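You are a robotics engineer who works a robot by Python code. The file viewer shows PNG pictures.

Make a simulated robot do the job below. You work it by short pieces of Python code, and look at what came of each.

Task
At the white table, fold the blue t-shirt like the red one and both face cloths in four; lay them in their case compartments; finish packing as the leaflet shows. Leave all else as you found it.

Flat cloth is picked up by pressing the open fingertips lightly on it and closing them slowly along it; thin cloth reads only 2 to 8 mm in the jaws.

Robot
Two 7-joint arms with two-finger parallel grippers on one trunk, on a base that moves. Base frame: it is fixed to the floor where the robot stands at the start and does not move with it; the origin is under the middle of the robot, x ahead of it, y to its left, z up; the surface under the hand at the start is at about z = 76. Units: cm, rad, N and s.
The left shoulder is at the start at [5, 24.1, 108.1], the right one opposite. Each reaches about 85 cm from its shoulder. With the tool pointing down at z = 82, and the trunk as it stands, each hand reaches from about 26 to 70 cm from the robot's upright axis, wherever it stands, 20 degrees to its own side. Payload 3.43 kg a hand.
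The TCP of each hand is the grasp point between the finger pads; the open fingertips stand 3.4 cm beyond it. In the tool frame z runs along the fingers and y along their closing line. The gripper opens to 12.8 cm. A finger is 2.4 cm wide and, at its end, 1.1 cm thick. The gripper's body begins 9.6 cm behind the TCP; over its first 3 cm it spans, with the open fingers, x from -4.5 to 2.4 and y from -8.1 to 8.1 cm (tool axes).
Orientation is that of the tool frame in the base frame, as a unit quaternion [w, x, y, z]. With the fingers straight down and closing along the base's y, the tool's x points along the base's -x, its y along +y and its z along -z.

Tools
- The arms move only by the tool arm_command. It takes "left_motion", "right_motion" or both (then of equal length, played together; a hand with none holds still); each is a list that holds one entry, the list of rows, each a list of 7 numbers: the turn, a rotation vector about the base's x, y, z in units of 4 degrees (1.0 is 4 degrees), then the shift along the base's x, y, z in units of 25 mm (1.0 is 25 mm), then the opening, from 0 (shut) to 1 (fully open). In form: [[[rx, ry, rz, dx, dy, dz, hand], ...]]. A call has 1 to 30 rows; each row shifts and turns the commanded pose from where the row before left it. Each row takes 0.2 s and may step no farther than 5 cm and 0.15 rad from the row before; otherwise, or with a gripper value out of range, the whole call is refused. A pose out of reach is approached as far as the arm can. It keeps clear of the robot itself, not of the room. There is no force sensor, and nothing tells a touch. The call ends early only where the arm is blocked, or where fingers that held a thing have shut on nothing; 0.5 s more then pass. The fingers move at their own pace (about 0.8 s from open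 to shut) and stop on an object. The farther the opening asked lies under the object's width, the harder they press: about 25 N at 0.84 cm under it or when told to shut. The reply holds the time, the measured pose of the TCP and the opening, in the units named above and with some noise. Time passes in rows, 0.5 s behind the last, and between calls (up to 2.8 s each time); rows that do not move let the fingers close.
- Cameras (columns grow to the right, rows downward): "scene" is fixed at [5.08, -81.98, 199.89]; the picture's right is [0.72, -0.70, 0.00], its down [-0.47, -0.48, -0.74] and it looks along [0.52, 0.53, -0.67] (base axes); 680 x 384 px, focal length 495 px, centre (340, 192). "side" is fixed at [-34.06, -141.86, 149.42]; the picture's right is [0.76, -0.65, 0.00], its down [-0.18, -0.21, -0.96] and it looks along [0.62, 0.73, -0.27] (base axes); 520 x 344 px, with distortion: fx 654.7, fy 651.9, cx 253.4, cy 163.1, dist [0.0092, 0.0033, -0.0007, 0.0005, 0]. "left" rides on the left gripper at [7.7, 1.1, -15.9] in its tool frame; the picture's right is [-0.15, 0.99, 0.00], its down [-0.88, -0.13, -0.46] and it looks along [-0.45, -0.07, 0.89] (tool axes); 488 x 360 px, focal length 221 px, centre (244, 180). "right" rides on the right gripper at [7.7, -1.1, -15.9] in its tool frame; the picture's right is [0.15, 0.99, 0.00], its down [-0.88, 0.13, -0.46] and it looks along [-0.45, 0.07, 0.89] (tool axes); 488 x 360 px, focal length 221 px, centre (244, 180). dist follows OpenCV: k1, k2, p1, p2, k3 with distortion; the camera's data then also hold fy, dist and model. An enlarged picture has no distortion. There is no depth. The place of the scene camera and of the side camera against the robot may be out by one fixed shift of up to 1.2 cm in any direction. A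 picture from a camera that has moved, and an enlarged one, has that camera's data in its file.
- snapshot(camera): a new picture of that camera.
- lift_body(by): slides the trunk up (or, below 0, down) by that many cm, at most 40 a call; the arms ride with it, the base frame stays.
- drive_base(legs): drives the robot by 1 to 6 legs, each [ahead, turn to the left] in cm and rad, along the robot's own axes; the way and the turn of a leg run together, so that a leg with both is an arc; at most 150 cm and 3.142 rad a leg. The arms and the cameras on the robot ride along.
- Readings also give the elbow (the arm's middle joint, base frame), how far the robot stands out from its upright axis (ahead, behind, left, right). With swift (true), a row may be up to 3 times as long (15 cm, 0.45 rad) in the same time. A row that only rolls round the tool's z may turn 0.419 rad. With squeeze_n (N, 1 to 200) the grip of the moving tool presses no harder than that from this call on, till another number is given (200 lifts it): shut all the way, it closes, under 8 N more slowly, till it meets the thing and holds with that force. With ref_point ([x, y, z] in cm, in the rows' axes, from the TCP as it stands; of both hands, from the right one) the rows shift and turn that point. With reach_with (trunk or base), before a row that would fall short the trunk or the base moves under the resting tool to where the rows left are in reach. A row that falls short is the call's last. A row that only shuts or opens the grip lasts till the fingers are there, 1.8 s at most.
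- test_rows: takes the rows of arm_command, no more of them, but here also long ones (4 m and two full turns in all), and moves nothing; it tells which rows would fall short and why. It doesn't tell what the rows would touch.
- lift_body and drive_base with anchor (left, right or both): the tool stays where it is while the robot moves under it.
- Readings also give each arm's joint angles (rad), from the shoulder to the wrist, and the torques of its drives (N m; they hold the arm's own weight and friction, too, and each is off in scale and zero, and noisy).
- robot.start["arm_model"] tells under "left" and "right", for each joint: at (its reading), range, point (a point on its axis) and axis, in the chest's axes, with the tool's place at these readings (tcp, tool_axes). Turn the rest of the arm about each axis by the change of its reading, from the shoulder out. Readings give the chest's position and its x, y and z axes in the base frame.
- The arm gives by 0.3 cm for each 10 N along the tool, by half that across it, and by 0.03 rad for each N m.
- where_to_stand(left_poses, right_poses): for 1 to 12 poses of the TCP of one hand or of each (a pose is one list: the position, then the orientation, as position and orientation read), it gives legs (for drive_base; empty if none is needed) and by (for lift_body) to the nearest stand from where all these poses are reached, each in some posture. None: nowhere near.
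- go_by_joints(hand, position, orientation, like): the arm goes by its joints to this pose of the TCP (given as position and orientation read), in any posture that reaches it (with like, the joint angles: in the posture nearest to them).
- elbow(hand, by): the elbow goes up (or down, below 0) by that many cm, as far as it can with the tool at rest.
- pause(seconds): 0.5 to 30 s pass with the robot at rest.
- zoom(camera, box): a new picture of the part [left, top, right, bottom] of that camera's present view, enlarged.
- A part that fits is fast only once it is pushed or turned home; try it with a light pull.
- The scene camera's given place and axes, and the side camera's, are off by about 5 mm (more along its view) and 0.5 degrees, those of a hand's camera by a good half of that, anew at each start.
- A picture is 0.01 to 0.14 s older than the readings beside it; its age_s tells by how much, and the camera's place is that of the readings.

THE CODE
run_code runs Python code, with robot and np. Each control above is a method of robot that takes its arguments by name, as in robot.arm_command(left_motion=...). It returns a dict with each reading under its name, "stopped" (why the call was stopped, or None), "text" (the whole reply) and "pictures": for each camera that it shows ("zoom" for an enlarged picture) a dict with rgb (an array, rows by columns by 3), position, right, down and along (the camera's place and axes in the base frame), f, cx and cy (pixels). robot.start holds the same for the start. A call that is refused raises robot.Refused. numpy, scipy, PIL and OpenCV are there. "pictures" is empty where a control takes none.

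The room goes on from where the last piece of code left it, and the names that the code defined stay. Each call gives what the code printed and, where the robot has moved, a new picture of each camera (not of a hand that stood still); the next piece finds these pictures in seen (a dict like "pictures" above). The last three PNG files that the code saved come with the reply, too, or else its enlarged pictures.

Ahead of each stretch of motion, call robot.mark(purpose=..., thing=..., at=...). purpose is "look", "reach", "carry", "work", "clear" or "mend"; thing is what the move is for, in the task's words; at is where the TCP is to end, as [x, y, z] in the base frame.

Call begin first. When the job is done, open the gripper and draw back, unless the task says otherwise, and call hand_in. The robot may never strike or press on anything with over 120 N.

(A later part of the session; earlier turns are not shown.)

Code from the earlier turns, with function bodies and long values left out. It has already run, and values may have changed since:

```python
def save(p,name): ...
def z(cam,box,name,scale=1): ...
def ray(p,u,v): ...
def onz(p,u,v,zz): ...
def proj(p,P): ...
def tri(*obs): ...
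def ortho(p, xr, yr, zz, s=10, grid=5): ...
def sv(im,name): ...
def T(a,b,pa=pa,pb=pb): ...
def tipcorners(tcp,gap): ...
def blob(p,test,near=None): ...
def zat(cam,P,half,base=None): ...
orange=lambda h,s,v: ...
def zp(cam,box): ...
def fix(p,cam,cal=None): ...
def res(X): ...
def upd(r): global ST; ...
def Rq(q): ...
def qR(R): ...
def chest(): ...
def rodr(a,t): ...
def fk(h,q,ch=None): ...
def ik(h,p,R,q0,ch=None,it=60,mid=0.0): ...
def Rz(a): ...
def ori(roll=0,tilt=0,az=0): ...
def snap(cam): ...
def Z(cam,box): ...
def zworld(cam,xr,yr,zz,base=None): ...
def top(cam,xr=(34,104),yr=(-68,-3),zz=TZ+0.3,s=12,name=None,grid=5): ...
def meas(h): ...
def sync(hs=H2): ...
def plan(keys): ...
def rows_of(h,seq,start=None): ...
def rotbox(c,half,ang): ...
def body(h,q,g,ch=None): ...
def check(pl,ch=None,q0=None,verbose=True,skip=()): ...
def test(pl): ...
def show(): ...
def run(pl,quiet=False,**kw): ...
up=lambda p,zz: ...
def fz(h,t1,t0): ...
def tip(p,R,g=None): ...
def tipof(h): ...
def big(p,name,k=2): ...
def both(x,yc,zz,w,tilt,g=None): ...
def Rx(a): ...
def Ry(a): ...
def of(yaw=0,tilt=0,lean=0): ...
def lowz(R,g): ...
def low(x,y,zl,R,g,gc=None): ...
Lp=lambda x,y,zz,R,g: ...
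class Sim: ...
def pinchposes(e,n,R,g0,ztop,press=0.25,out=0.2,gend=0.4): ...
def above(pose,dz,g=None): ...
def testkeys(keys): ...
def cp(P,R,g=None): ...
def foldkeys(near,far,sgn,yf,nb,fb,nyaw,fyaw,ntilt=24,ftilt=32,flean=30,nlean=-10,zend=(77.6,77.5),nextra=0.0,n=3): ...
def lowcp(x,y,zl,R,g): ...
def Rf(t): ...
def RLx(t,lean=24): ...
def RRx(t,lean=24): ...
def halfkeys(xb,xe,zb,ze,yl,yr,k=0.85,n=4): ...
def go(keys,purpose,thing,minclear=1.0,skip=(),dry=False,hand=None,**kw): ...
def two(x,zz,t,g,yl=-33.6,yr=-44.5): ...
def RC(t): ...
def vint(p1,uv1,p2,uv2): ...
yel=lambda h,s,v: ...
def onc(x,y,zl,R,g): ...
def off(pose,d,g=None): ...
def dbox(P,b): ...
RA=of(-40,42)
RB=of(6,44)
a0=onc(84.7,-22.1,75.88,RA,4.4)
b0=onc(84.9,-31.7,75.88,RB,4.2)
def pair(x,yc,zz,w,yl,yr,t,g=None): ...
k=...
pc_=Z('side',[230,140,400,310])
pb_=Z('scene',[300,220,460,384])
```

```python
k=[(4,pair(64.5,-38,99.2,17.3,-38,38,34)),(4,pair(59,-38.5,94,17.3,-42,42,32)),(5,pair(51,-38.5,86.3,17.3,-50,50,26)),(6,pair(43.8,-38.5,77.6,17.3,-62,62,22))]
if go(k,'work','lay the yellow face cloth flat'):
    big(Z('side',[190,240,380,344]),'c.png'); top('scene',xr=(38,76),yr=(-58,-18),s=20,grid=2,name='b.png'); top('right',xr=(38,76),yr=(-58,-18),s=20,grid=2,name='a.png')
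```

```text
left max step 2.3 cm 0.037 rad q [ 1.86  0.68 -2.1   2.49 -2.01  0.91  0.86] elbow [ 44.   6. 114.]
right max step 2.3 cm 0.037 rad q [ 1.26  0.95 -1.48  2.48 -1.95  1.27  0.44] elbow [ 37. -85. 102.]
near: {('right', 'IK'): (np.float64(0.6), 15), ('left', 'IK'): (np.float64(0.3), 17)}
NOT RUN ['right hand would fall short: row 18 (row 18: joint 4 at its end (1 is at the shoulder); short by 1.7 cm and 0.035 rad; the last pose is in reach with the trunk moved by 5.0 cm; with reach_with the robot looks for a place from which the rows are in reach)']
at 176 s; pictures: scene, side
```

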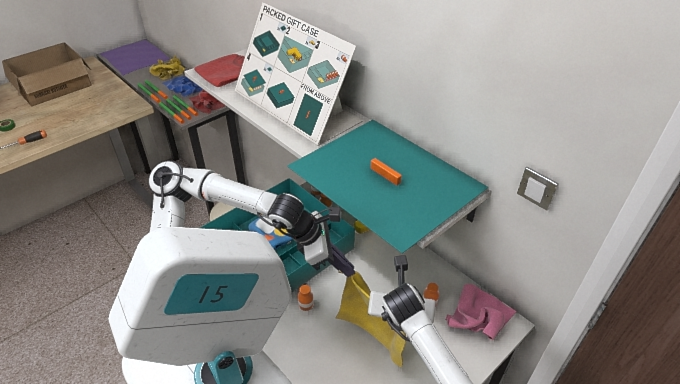

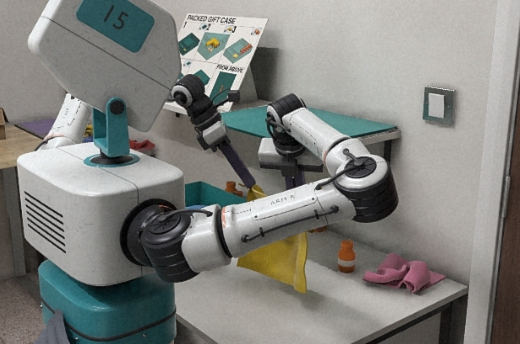

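```python
k=[(4,pair(65.3,-37,99.2,17.3,-38,38,35)),(4,pair(60,-37,94,17.3,-42,42,31)),(5,pair(52,-37,86.3,17.3,-52,52,23)),(6,pair(44.8,-37,77.6,17.3,-64,64,16))]
if go(k,'work','lay the yellow face cloth flat'):
    big(Z('side',[190,240,380,344]),'c.png'); top('scene',xr=(38,76),yr=(-58,-18),s=20,grid=2,name='b.png'); top('right',xr=(38,76),yr=(-58,-18),s=20,grid=2,name='a.png')
```

```text
left max step 2.2 cm 0.045 rad q [ 1.88  0.67 -2.07  2.43 -1.83  0.97  0.7 ] elbow [ 44.   5. 115.]
right max step 2.2 cm 0.045 rad q [ 1.63  0.78 -1.81  2.43 -1.85  1.17  0.57] elbow [ 42. -81. 109.]
near: {'arms': (5.8, 18, 'cam', 'cam')}
left [ 44.87 -28.34  81.13] dev [ 0.06  0.03 -0.01] rot dev 0.009 gap 0.42 elb [44.0, 5.4, 115.0] 
   q [1.89, 0.675, -2.073, 2.431, -1.827, 0.962, 0.686] tq [9.74, -0.72, 4.42, 0.42, -0.17, -0.42, -0.21]
right [ 44.83 -45.55  81.13] dev [ 0.02  0.08 -0.01] rot dev 0.005 gap 0.42 elb [42.2, -81.1, 109.3] 
   q [1.646, 0.773, -1.831, 2.428, -1.848, 1.152, 0.578] tq [10.07, 0.76, 3.46, 0.84, 0.03, -0.12, -0.23]
t 180.2 chest [14.21, -36.34, 108.02]
at 180 s; pictures: scene, right, left, side, c.png, b.png, a.png
```

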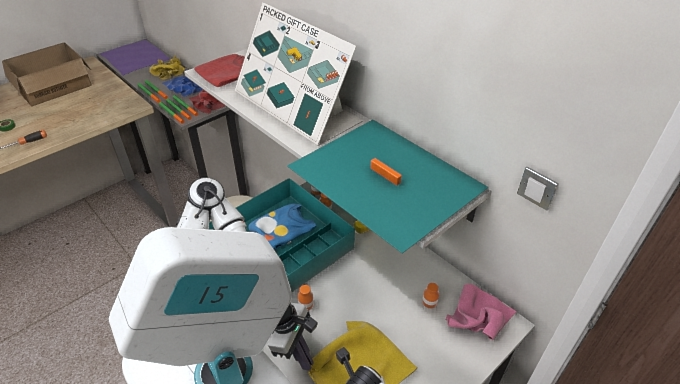

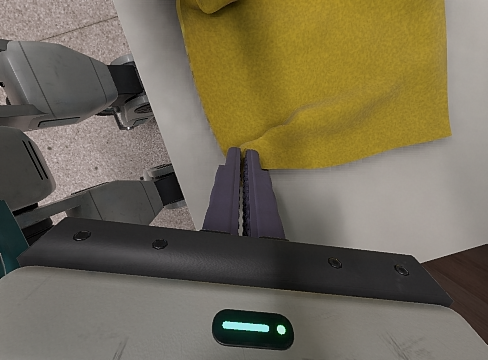

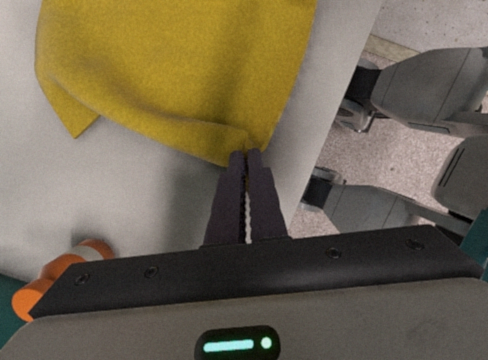

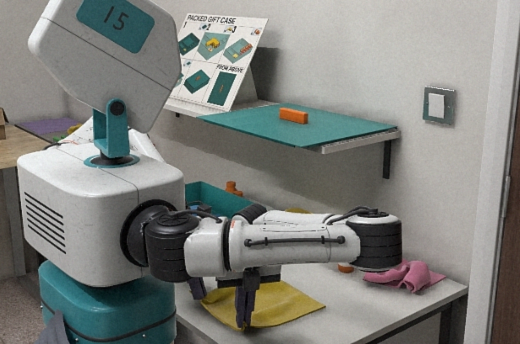

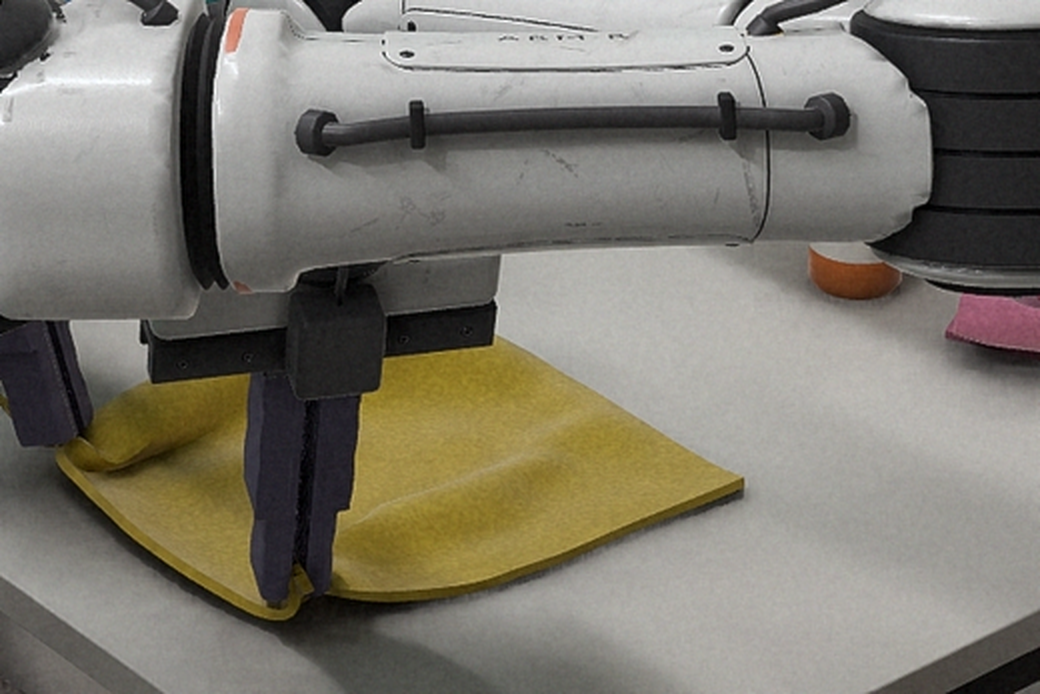

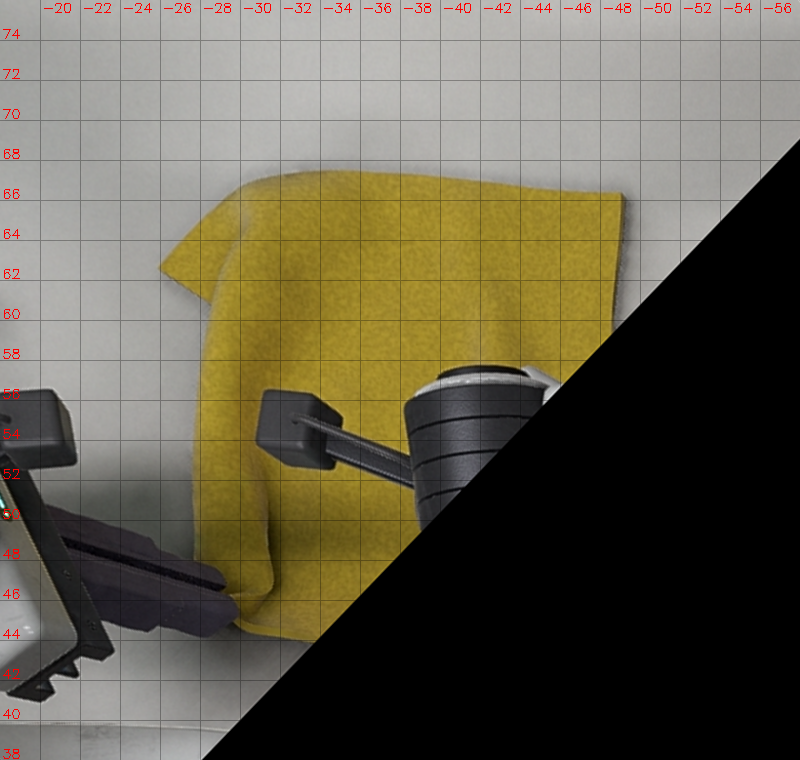

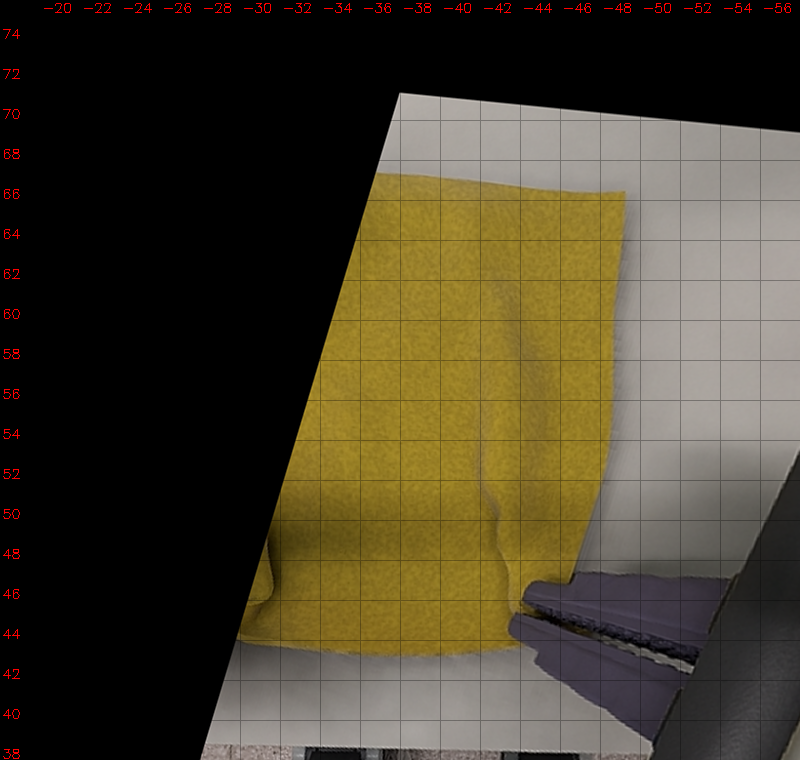

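```python
k=[(4,pair(44.3,-37,77.9,18.3,-62,62,16,4.0)),(3,pair(44.8,-37,82,20,-66,66,18,4.2)),(8,pair(58,-37,84,22,-90,90,22,4.2))]
if go(k,'reach','far corners of the yellow face cloth'):
    big(Z('side',[190,240,380,344]),'c.png'); top('left',xr=(38,76),yr=(-58,-18),s=20,grid=2,name='b.png'); top('right',xr=(38,76),yr=(-58,-18),s=20,grid=2,name='a.png')
```

```text
left max step 2.6 cm 0.053 rad q [ 1.89  0.79 -1.92  1.9  -1.19  1.06 -0.58] elbow [ 42.   8. 115.]
right max step 2.6 cm 0.053 rad q [ 1.69  0.82 -1.68  1.88 -1.29  1.2  -0.57] elbow [ 41. -82. 111.]
near: {'arms': (5.9, 0, 'cam', 'cam')}
left [ 58.07 -25.63  87.54] dev [0.07 0.02 0.01] rot dev 0.004 gap 4.03 elb [42.0, 8.2, 114.3] 
   q [1.874, 0.792, -1.909, 1.892, -1.189, 1.063, -0.583] tq [12.19, -1.03, 6.06, -0.61, 0.07, -0.53, -0.05]
right [ 58.   -48.22  87.49] dev [ 0.    0.13 -0.04] rot dev 0.002 gap 4.29 elb [41.2, -82.0, 110.2] 
   q [1.674, 0.817, -1.658, 1.88, -1.307, 1.21, -0.565] tq [13.28, 0.52, 5.06, 0.1, 0.15, -0.3, -0.02]
t 184.0 chest [14.21, -36.33, 108.06]
at 184 s; pictures: scene, right, left, side, c.png, b.png, a.png
```

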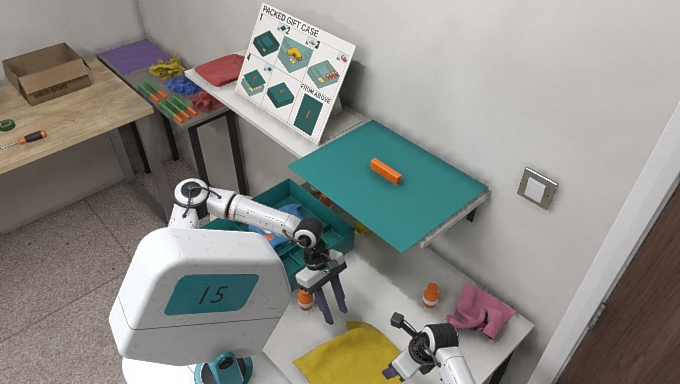

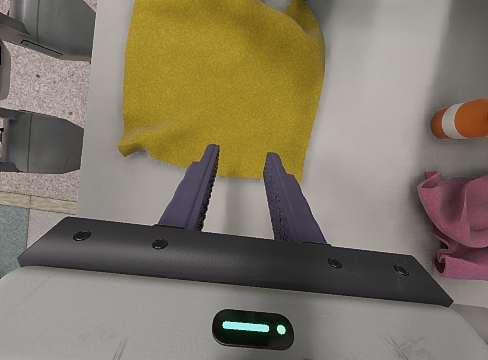

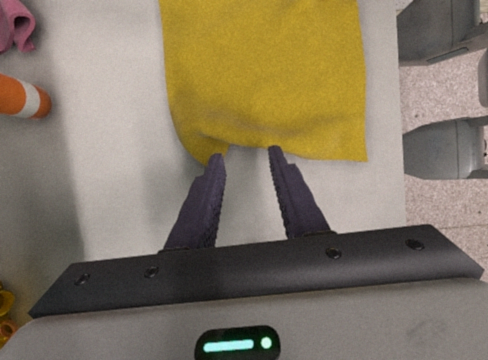

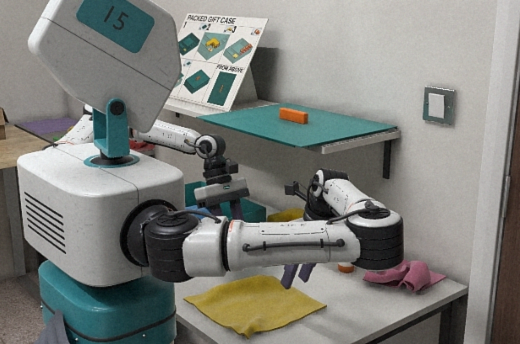

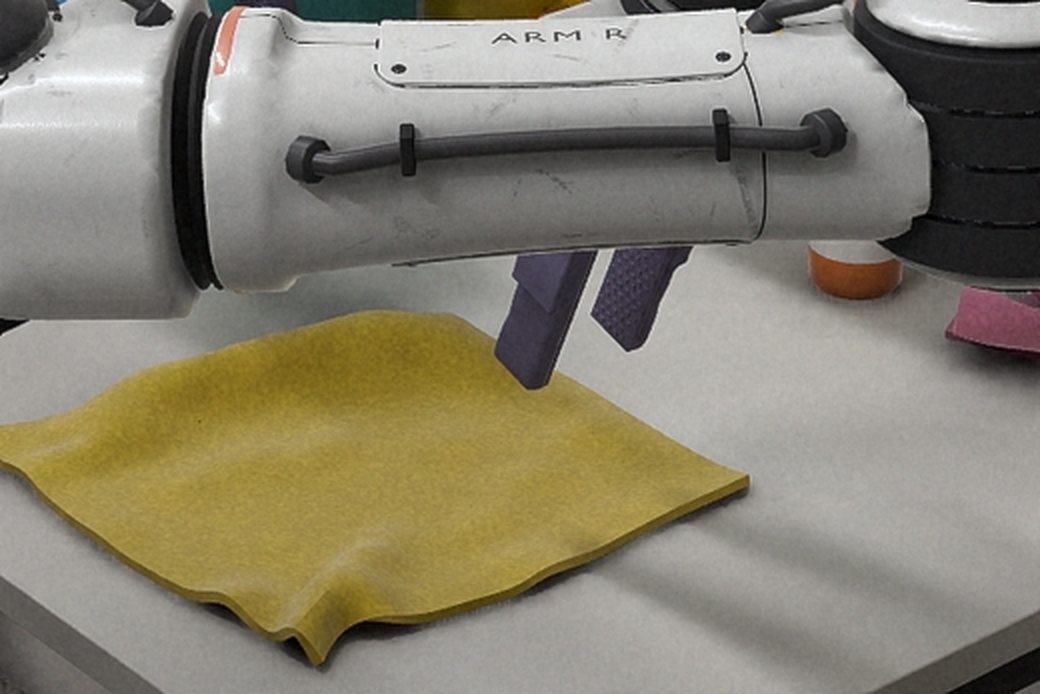

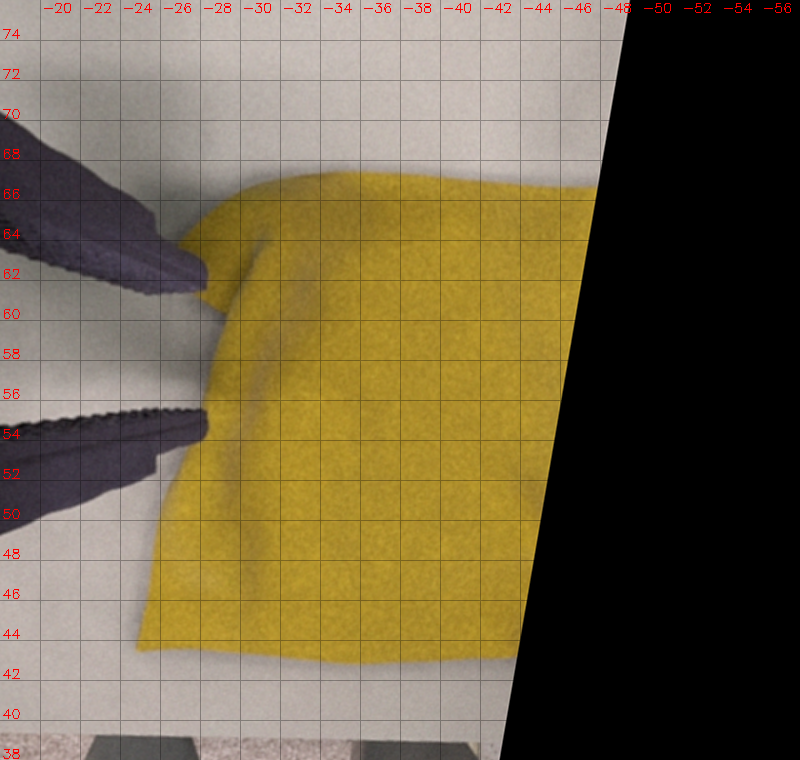

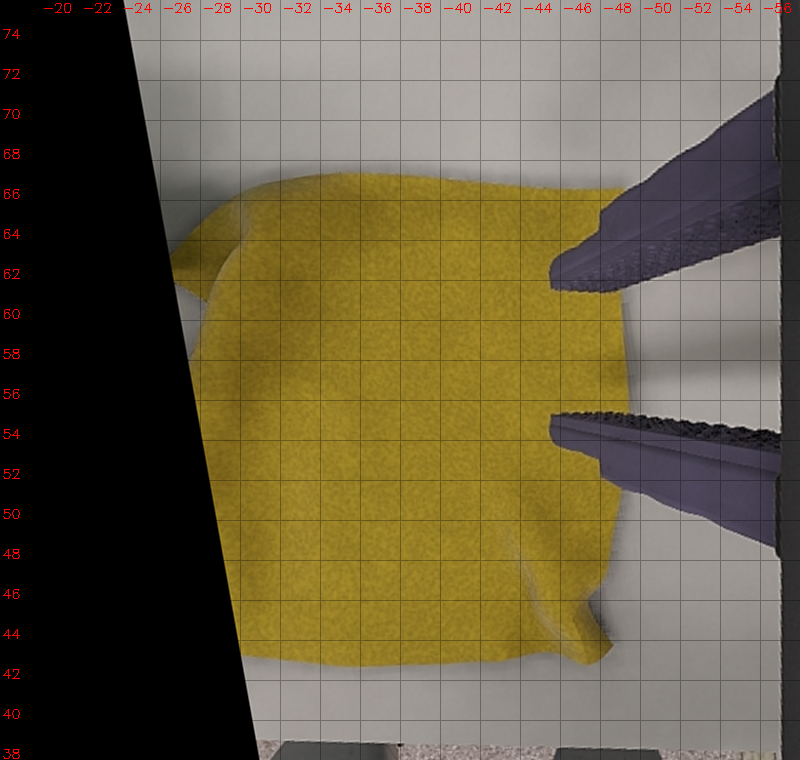

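```python
k=[(4,{'left':lowcp(62.8,-27.0,79.2,of(-86,22),0),'right':cp([53,-47.5,84],of(90,21),4.2)}),
   (3,{'left':lowcp(62.9,-27.2,76.02,of(-84,22),0),'right':cp([50,-47.3,83.5],of(90,20),4.2)}),
   (7,{'left':lowcp(67.2,-25.7,76.02,of(-118,22),0),'right':cp([46,-47.2,82],of(90,20),4.2)}),
   (3,{'left':lowcp(66.5,-25.5,79,of(-112,24),0),'right':cp([45.5,-47.2,81.5],of(90,20),4.2)}),
   (6,{'left':cp([54,-26,82.5],of(-90,22),4.2),'right':cp([45.2,-47.2,81],of(90,20),4.2)})]
if go(k,'work','straighten the corner of the yellow face cloth'):
    big(Z('side',[190,240,380,344]),'c.png'); top('left',xr=(38,76),yr=(-58,-18),s=20,grid=2,name='b.png'); top('right',xr=(38,76),yr=(-58,-18),s=20,grid=2,name='a.png')
```

```text
left max step 3.3 cm 0.085 rad q [ 1.89  0.85 -1.95  2.06 -1.28  1.   -0.46] elbow [ 41.   9. 114.]
right max step 1.4 cm 0.006 rad q [ 1.67  0.94 -1.74  2.37 -1.53  1.13 -0.18] elbow [ 38. -85. 110.]
near: {('left', 'lid'): (0.3, 18, 'wrist'), ('left', 'shelf'): (1.6, 16, 'wrist')}
NOT RUN [(('left', 'lid'), (0.3, 18, 'wrist'))]
at 184 s; pictures: scene, side
```

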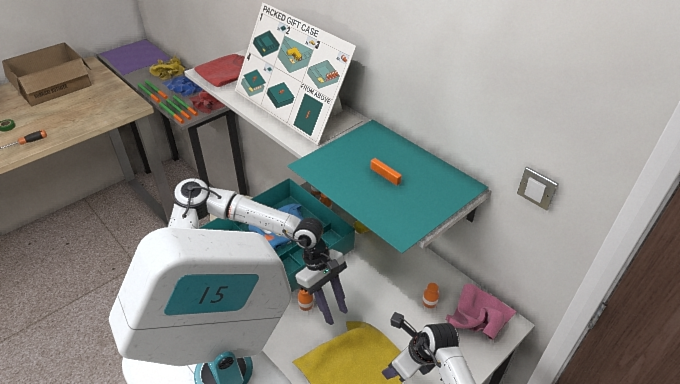

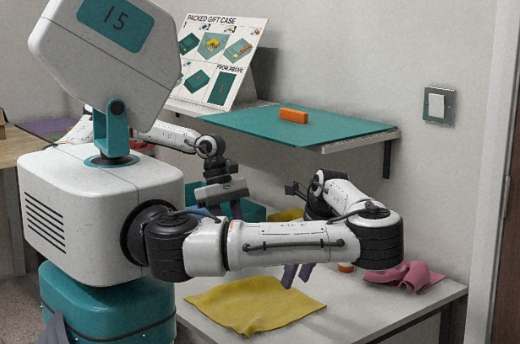

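```python
k=[(4,{'left':lowcp(62.8,-27.1,79.2,of(-66,25),0),'right':cp([53,-47.5,84],of(90,21),4.2)}),
   (3,{'left':lowcp(62.9,-27.3,76.02,of(-60,26),0),'right':cp([50,-47.3,83.5],of(90,20),4.2)}),
   (7,{'left':lowcp(67.1,-25.8,76.02,of(-88,26),0),'right':cp([46,-47.2,82],of(90,20),4.2)}),
   (3,{'left':lowcp(65.8,-25.6,78.2,of(-82,27),0),'right':cp([45.5,-47.2,81.5],of(90,20),4.2)}),
   (6,{'left':cp([54,-26,82.5],of(-90,22),4.2),'right':cp([45.2,-47.2,81],of(90,20),4.2)})]
if go(k,'work','straighten the corner of the yellow face cloth'):
    big(Z('side',[190,240,380,344]),'c.png'); top('left',xr=(38,76),yr=(-58,-18),s=20,grid=2,name='b.png'); top('right',xr=(38,76),yr=(-58,-18),s=20,grid=2,name='a.png')
```

```text
left max step 2.9 cm 0.106 rad q [ 1.9   0.84 -1.96  2.06 -1.27  1.   -0.47] elbow [ 41.   9. 114.]
right max step 1.4 cm 0.006 rad q [ 1.67  0.94 -1.74  2.37 -1.53  1.13 -0.18] elbow [ 38. -85. 110.]
near: {('left', 'lid'): (3.6, 17, 'wrist')}
left [ 53.95 -25.65  86.05] dev [-0.05  0.    0.02] rot dev 0.005 gap 4.19 elb [40.7, 9.5, 114.5] 
   q [1.904, 0.846, -1.97, 2.065, -1.269, 0.988, -0.469] tq [10.27, -1.16, 5.67, -0.61, 0.18, -0.5, -0.14]
right [ 45.21 -47.3   84.52] dev [ 0.01  0.12 -0.02] rot dev 0.003 gap 4.29 elb [38.5, -84.6, 109.7] 
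   q [1.667, 0.937, -1.731, 2.367, -1.531, 1.126, -0.175] tq [10.06, 0.01, 3.96, 0.39, 0.07, -0.21, -0.08]
t 189.0 chest [14.21, -36.33, 108.08]
at 189 s; pictures: scene, right, left, side, c.png, b.png, a.png
```

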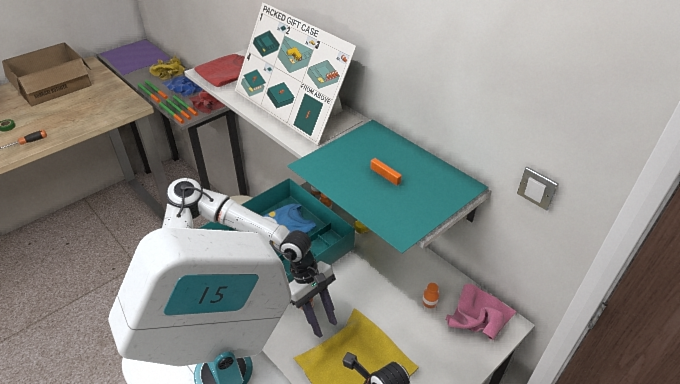

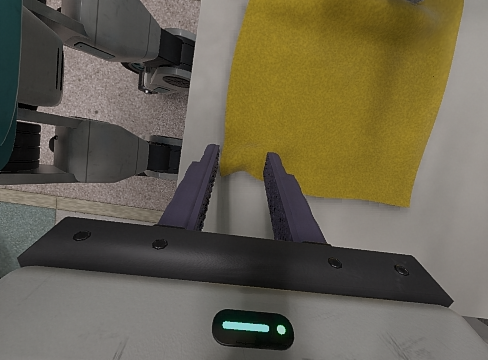

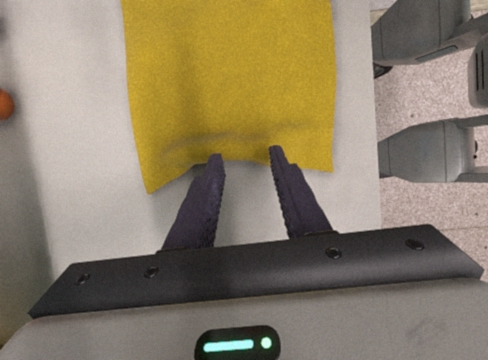

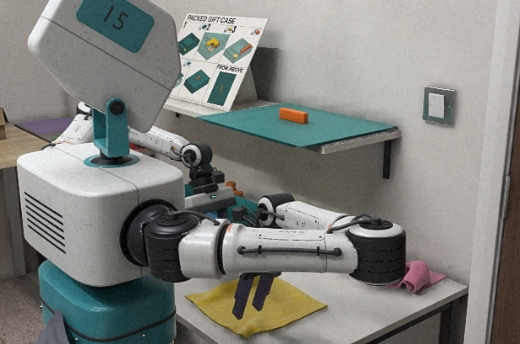

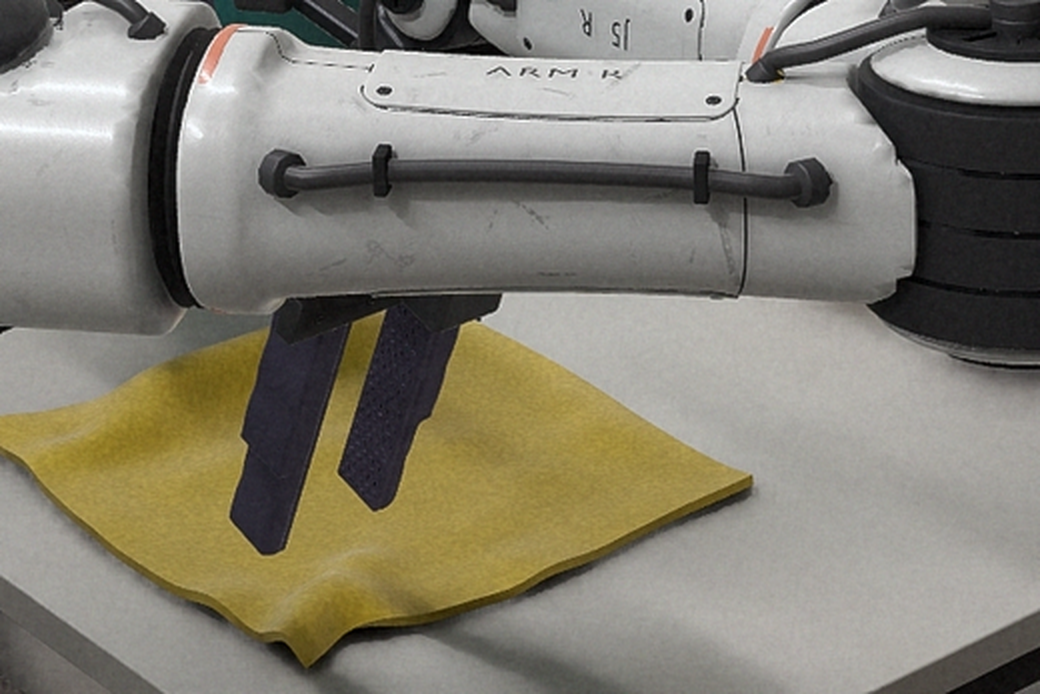

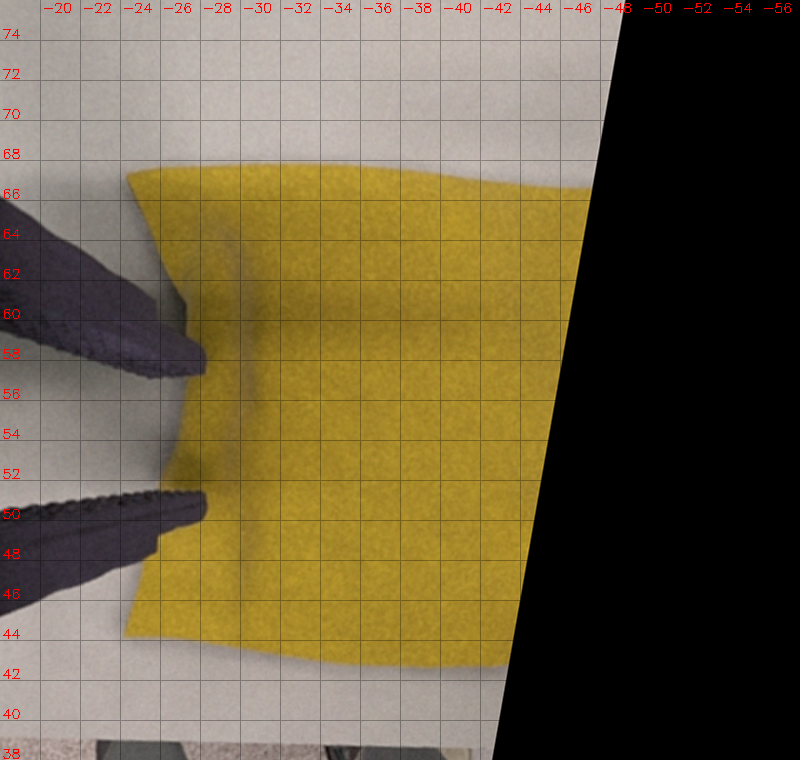

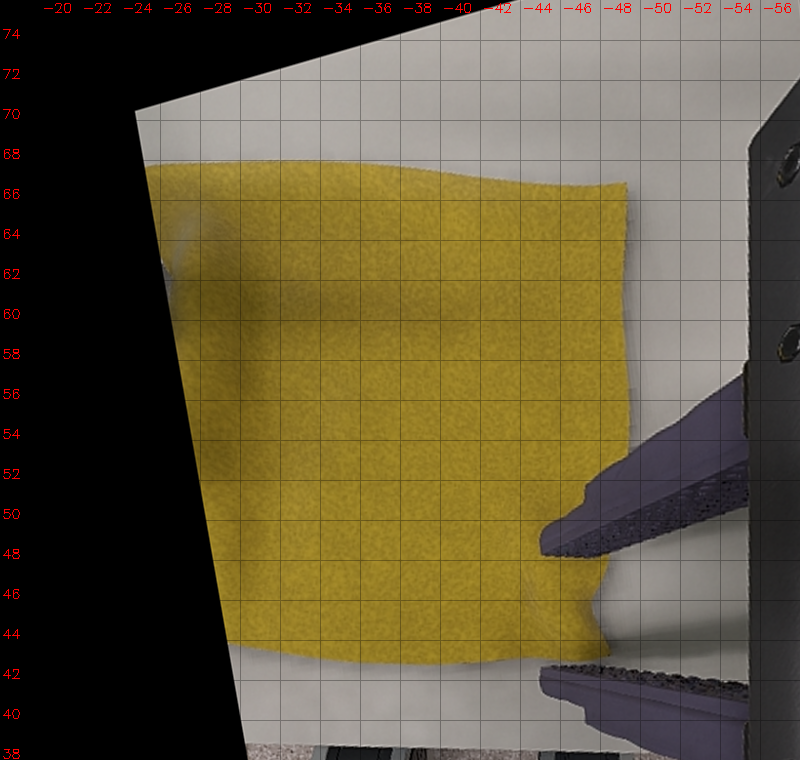

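```python
l0,l1,Bl=pinchposes((44.1,-26.0),(1,0),RLx(3.5,20),4.2,76.2,press=0.2)
r0,r1,Br=pinchposes((43.1,-47.2),(1,0),RRx(3.5,20),4.2,76.2,press=0.2)
print(Bl,Br)
if go([(5,{'left':above(l0,2.5),'right':above(r0,2.5)}),(3,{'left':l0,'right':r0})],'reach','near corners of the yellow face cloth'):
    big(Z('left',[150,70,340,220]),'c.png')
    go([(9,{'left':l1,'right':r1}),(1,{'left':l1,'right':r1})],'work','pinch near corners of the yellow face cloth')
    big(Z('left',[150,70,340,220]),'a.png');big(Z('right',[150,70,340,220]),'b.png')
```

```text
[ 47.89645612 -26.          76.05606673] [ 46.89645612 -47.2         76.05606673]
left max step 2.7 cm 0.014 rad q [ 1.84  0.86 -2.14  2.38 -1.76  0.85 -0.05] elbow [ 41.  10. 113.]
right max step 0.9 cm 0.012 rad q [ 1.56  0.94 -1.83  2.4  -1.81  1.04 -0.1 ] elbow [ 38. -85. 107.]
near: {}
left [ 45.76 -25.77  79.74] dev [-0.02  0.01  0.27] rot dev 0.004 gap 4.19 elb [40.5, 10.2, 112.5] 
   q [1.834, 0.876, -2.119, 2.384, -1.749, 0.859, -0.063] tq [7.88, -1.36, 3.37, 0.8, -0.1, -0.21, -0.07]
right [ 44.79 -47.32  79.74] dev [0.01 0.1  0.27] rot dev 0.006 gap 4.26 elb [38.6, -84.5, 107.5] 
   q [1.573, 0.934, -1.836, 2.398, -1.789, 1.038, -0.11] tq [7.69, -0.28, 1.66, 0.3, -0.07, 0.07, -0.11]
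t 191.2 chest [14.15, -36.33, 108.05]
left max step 0.4 cm 0.000 rad q [ 1.83  0.86 -2.11  2.32 -1.7   0.85 -0.13] elbow [ 41.  10. 113.]
right max step 0.4 cm 0.000 rad q [ 1.57  0.92 -1.83  2.33 -1.75  1.03 -0.16] elbow [ 39. -84. 108.]
near: {}
left [ 47.63 -25.78  79.82] dev [-0.05 -0.    0.23] rot dev 0.009 gap 0.67 elb [40.7, 9.9, 112.6] 
   q [1.831, 0.866, -2.101, 2.32, -1.688, 0.857, -0.141] tq [8.35, -1.45, 3.7, -0.06, -0.26, -0.08, -0.09]
right [ 46.74 -47.25  79.81] dev [0.06 0.17 0.22] rot dev 0.008 gap 0.74 elb [39.0, -84.2, 107.6] 
   q [1.573, 0.92, -1.82, 2.332, -1.744, 1.031, -0.171] tq [7.56, 0.35, 1.73, 0.9, 0.08, 0.43, -0.12]
t 198.4 chest [14.15, -36.33, 108.03]
at 198 s; pictures: scene, right, left, side, c.png, a.png, b.png
```

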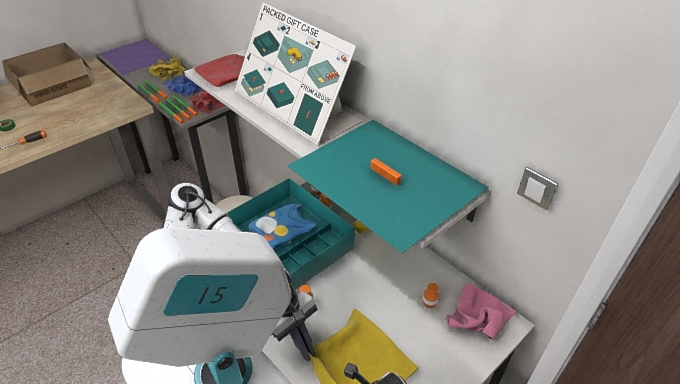

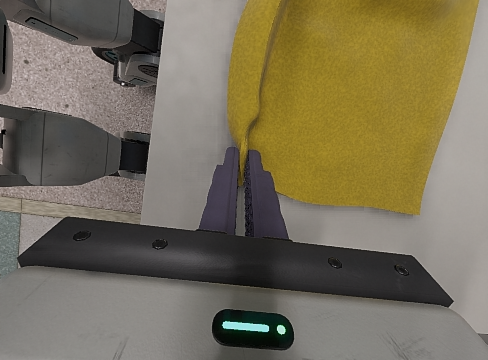

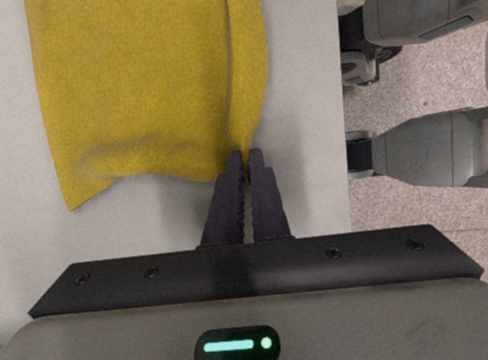

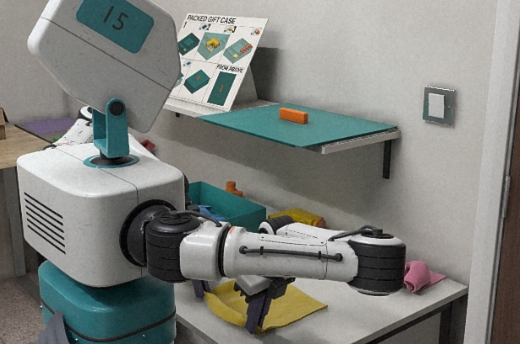

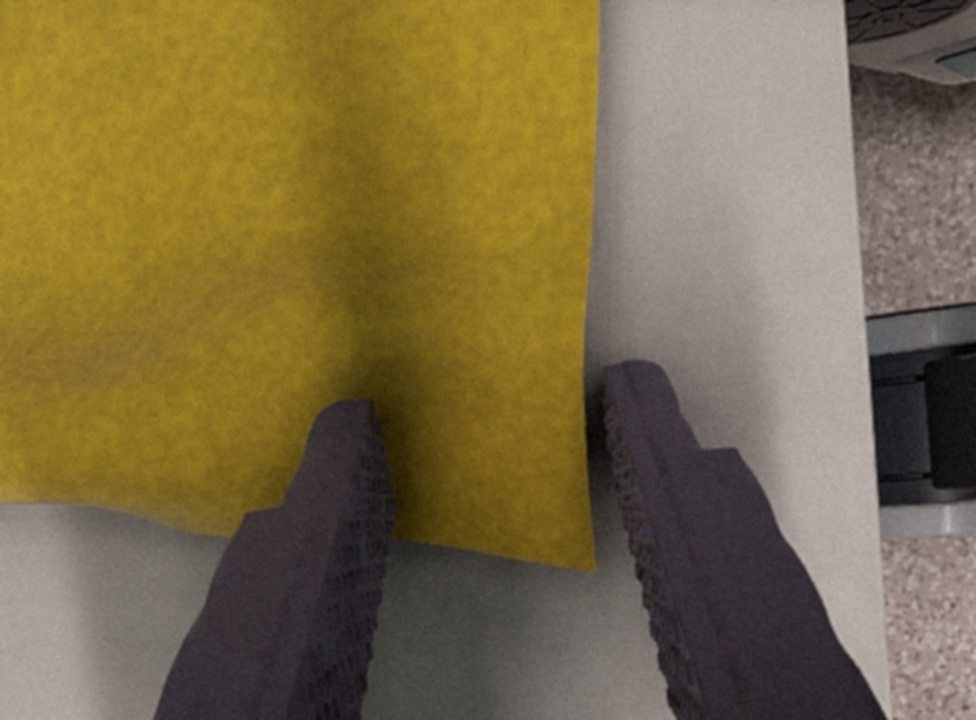

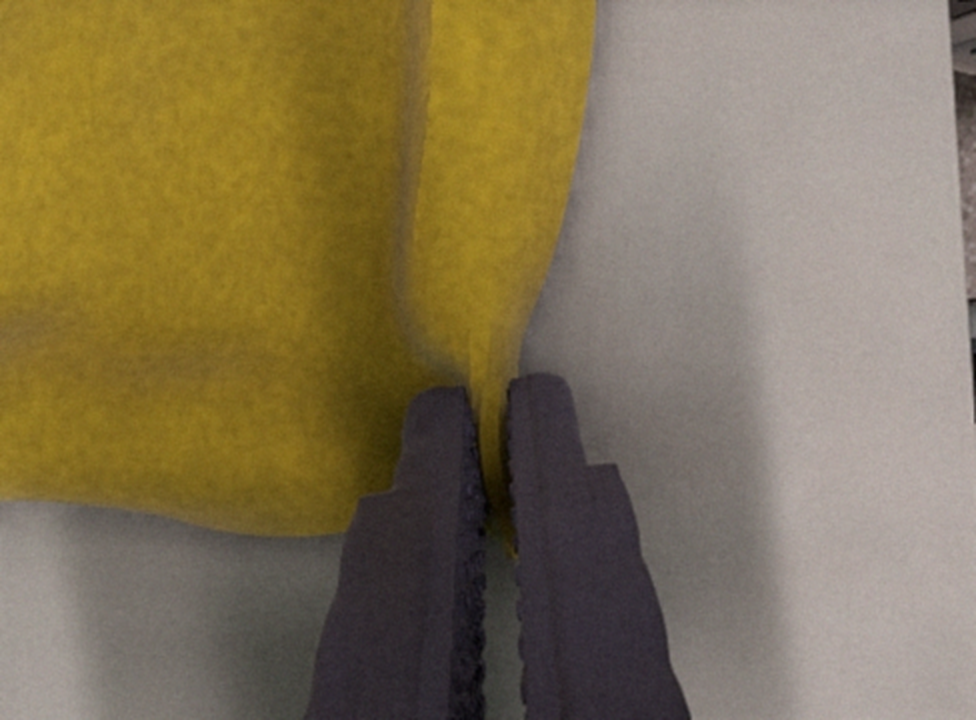

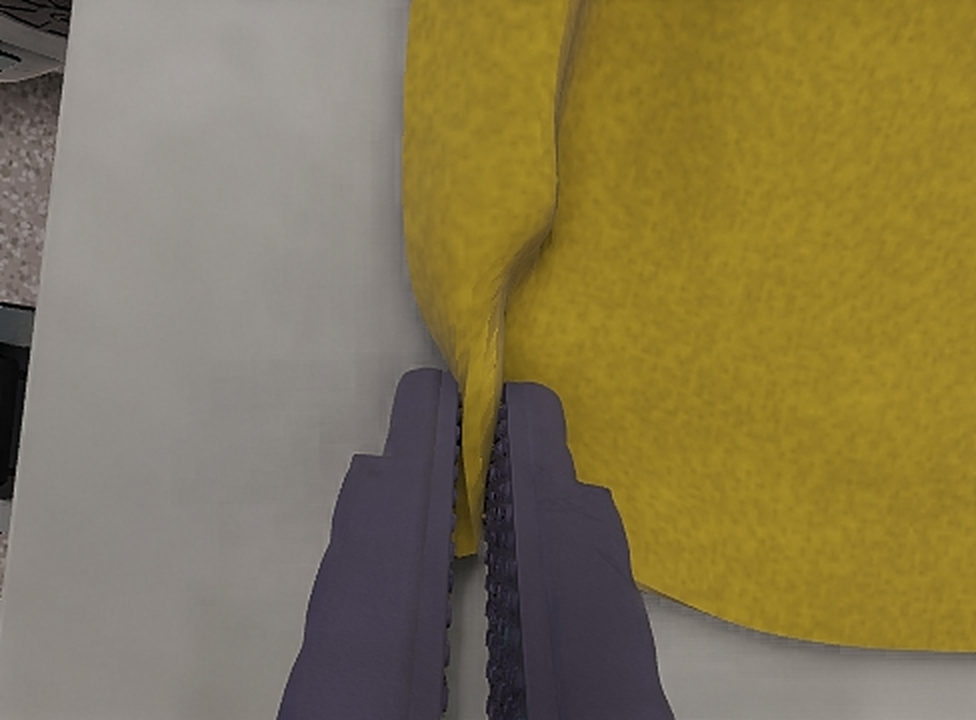

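```python
def fold1(bl,br,el,er,ze=77.6,kk=0.95,n=3,t1=-12,lean=20):
    keys=[]
    for t in np.linspace(0,1,7)[1:]:
        a=np.pi*t; d={}; s=(1-np.cos(a))/2; tl_=3.5+(t1-3.5)*t**2
        for h,b,e,Rfn in(('left',bl,el,RLx),('right',br,er,RRx)):
            b=np.array(b[:2],float); e=np.array(e[:2],float); r=np.linalg.norm(e-b)/2; xy=b+(e-b)*s
            d[h]=cp([xy[0],xy[1],76.3+(ze-76.3)*t+kk*r*np.sin(a)],Rfn(tl_,lean))
        keys.append((n,d))
    return keys
if go(fold1(Bl,Br,(62.2,-26.1),(61.4,-47.5)),'work','fold the yellow face cloth in half'):
    big(Z('side',[210,250,350,330]),'c.png'); top('left',xr=(46,76),yr=(-56,-18),s=22,grid=2,name='b.png',zz=76.5); top('right',xr=(46,76),yr=(-56,-18),s=22,grid=2,name='a.png',zz=76.5)
```

```text
left max step 1.4 cm 0.028 rad q [ 1.68  0.57 -1.92  1.43 -1.02  1.2  -0.83] elbow [ 47.   2. 110.]
right max step 1.4 cm 0.028 rad q [ 1.54  0.6  -1.7   1.45 -1.18  1.31 -0.77] elbow [ 45. -77. 107.]
near: {('left', 'lid'): (0.9, 14, 'wrist')}
NOT RUN [(('left', 'lid'), (0.9, 14, 'wrist'))]
at 198 s; pictures: scene, side
```

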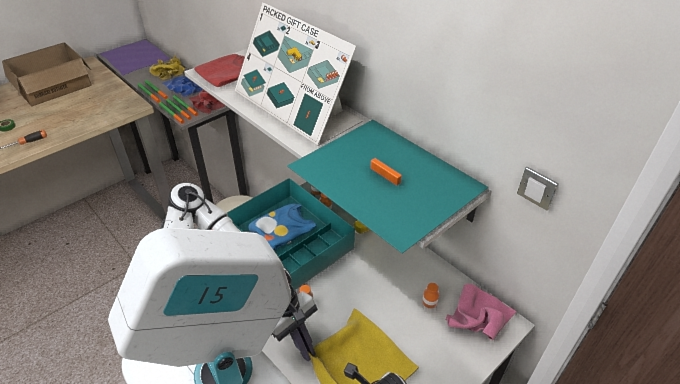

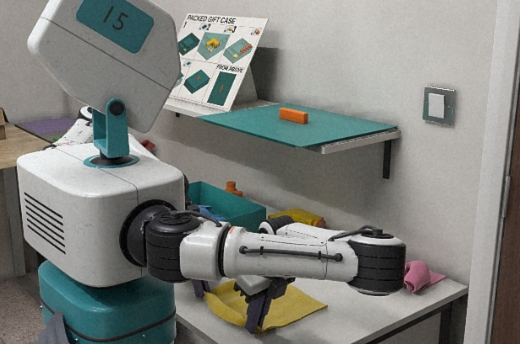

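```python
if go(fold1(Bl,Br,(62.2,-26.1),(61.4,-47.5),t1=-3),'work','fold the yellow face cloth in half'):
    big(Z('side',[210,250,350,330]),'c.png'); top('left',xr=(46,76),yr=(-56,-18),s=22,grid=2,name='b.png',zz=76.5); top('right',xr=(46,76),yr=(-56,-18),s=22,grid=2,name='a.png',zz=76.5)
```

```text
left max step 1.4 cm 0.012 rad q [ 1.73  0.65 -1.95  1.63 -1.17  1.04 -0.72] elbow [ 45.   5. 112.]
right max step 1.4 cm 0.012 rad q [ 1.57  0.68 -1.72  1.65 -1.32  1.18 -0.68] elbow [ 44. -79. 108.]
near: {('left', 'lid'): (2.9, 14, 'wrist')}
left [ 62.4  -25.91  81.15] dev [ 0.01 -0.03  0.02] rot dev 0.006 gap 0.54 elb [45.3, 4.6, 111.6] 
   q [1.735, 0.648, -1.955, 1.634, -1.171, 1.033, -0.726] tq [13.62, -0.51, 6.01, -0.45, 0.07, -0.46, -0.06]
right [ 61.53 -47.61  81.09] dev [-0.06  0.11 -0.04] rot dev 0.005 gap 0.67 elb [44.0, -78.8, 107.8] 
   q [1.569, 0.681, -1.721, 1.651, -1.325, 1.171, -0.679] tq [14.06, 1.47, 4.71, 0.27, 0.03, -0.21, -0.02]
t 202.5 chest [14.19, -36.33, 108.13]
at 202 s; pictures: scene, right, left, side, c.png, b.png, a.png
```

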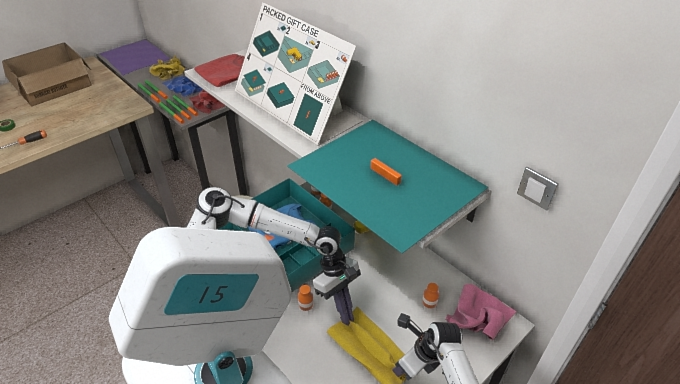

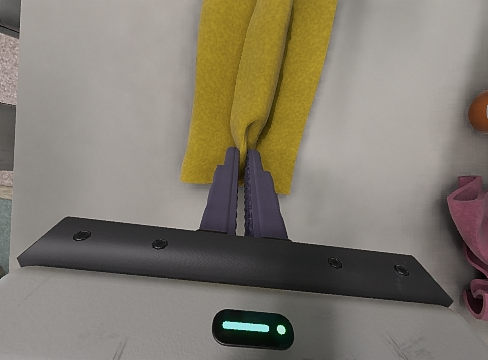

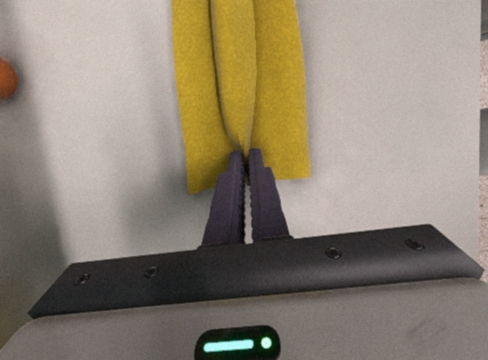

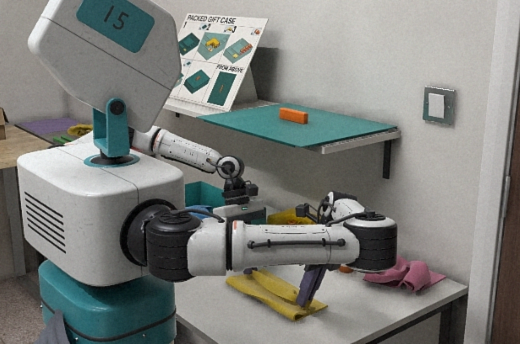

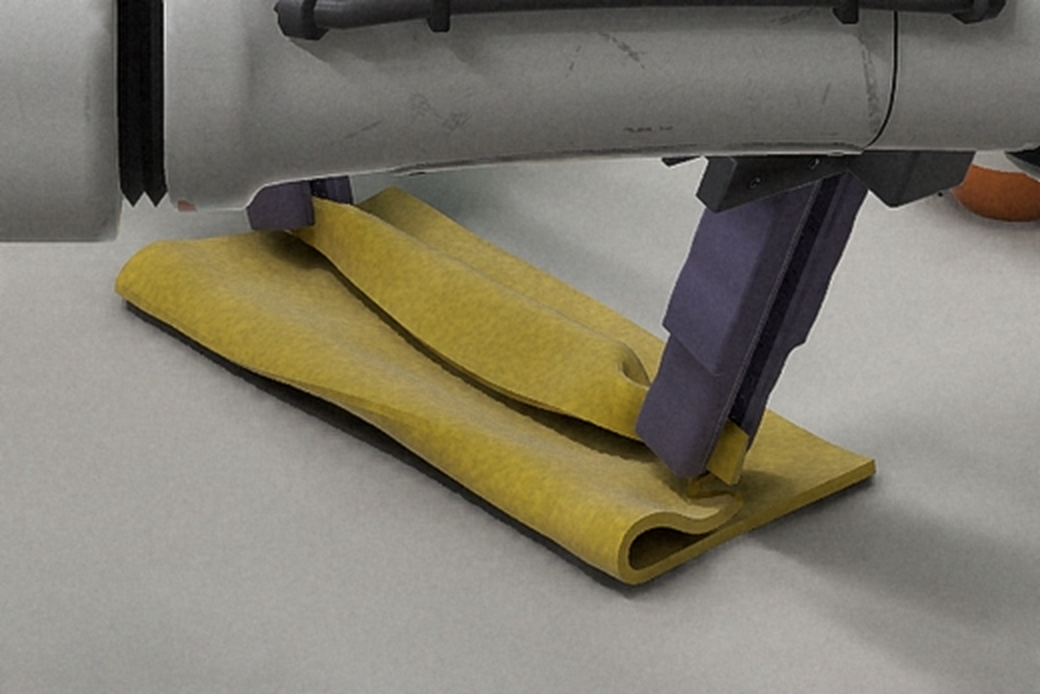

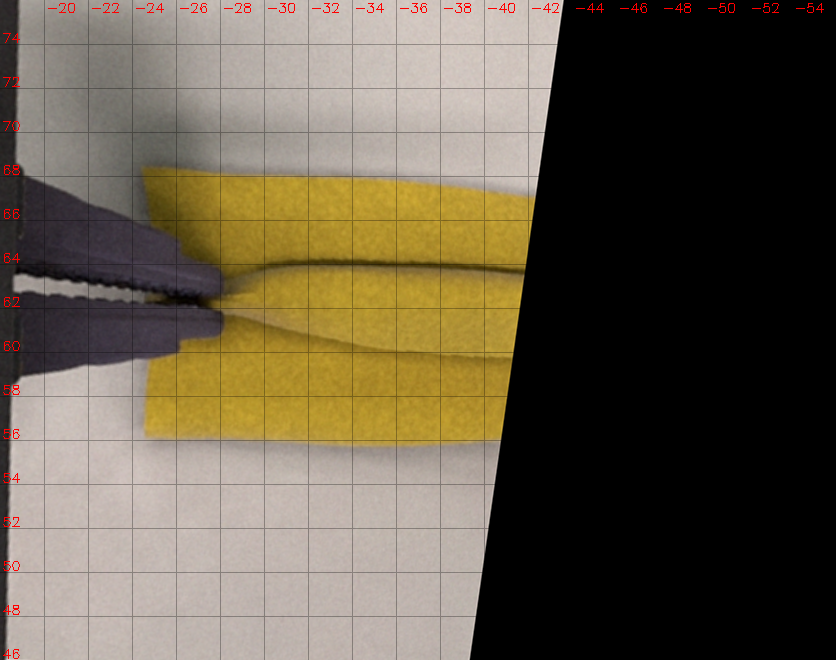

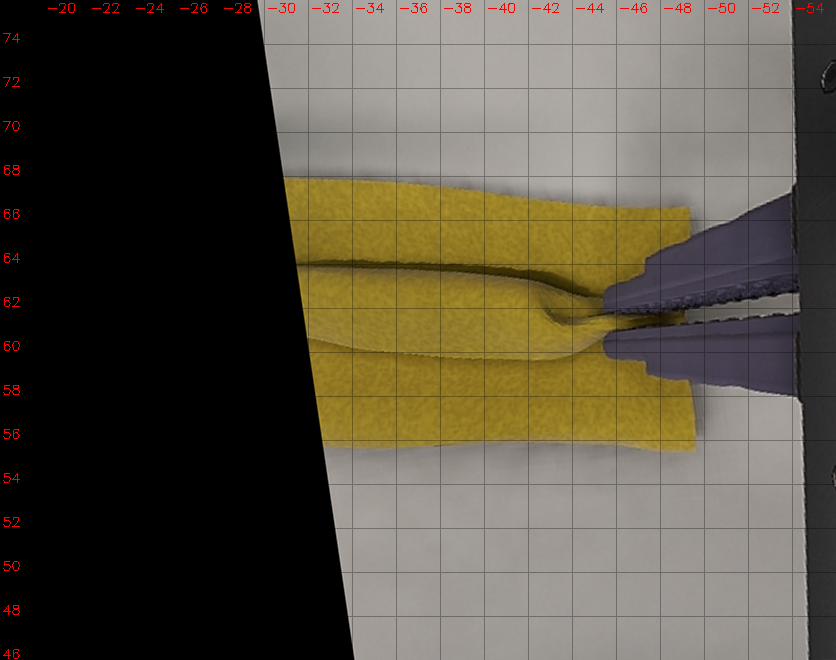

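```python
def tw(xl,xr,zl,t,g,yl=-26.1,yr=-47.5,lean=20): return {'left':lowcp(xl,yl,zl,RLx(t,lean),g),'right':lowcp(xr,yr,zl,RRx(t,lean),g)}
k=[(2,tw(63.2,60.9,77.5,0,0)),(4,tw(64.3,62.0,77.2,8,2.6)),(7,tw(69.3,67.9,77.0,16,2.6)),(4,tw(68,67,80.5,22,2.6,-25,-48.5))]
if go(k,'clear','edge of the yellow face cloth'):
    big(Z('side',[210,250,350,330]),'c.png'); top('left',xr=(46,76),yr=(-56,-18),s=22,grid=2,name='b.png',zz=76.5); top('right',xr=(46,76),yr=(-56,-18),s=22,grid=2,name='a.png',zz=76.5)
```

```text
left max step 1.5 cm 0.035 rad q [ 1.87  0.75 -2.05  1.88 -1.64  0.77 -0.46] elbow [ 43.   7. 114.]
right max step 1.4 cm 0.035 rad q [ 1.64  0.81 -1.75  1.9  -1.74  0.95 -0.5 ] elbow [ 41. -82. 109.]
near: {('left', 'lid'): (4.0, 0, 'wrist')}
left [ 66.62 -24.81  84.81] dev [-0.06 -0.03  0.07] rot dev 0.004 gap 2.64 elb [42.8, 7.4, 114.3] 
   q [1.862, 0.756, -2.035, 1.88, -1.642, 0.777, -0.469] tq [12.61, -1.14, 6.19, -0.69, -0.31, -0.71, -0.05]
right [ 65.69 -48.63  84.71] dev [ 0.01  0.09 -0.03] rot dev 0.009 gap 2.58 elb [41.4, -81.9, 109.3] 
   q [1.628, 0.812, -1.742, 1.895, -1.745, 0.948, -0.511] tq [13.84, 0.88, 5.46, 0.56, -0.24, -0.46, -0.03]
t 206.4 chest [14.23, -36.33, 108.35]
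at 206 s; pictures: scene, right, left, side, c.png, b.png, a.png
```

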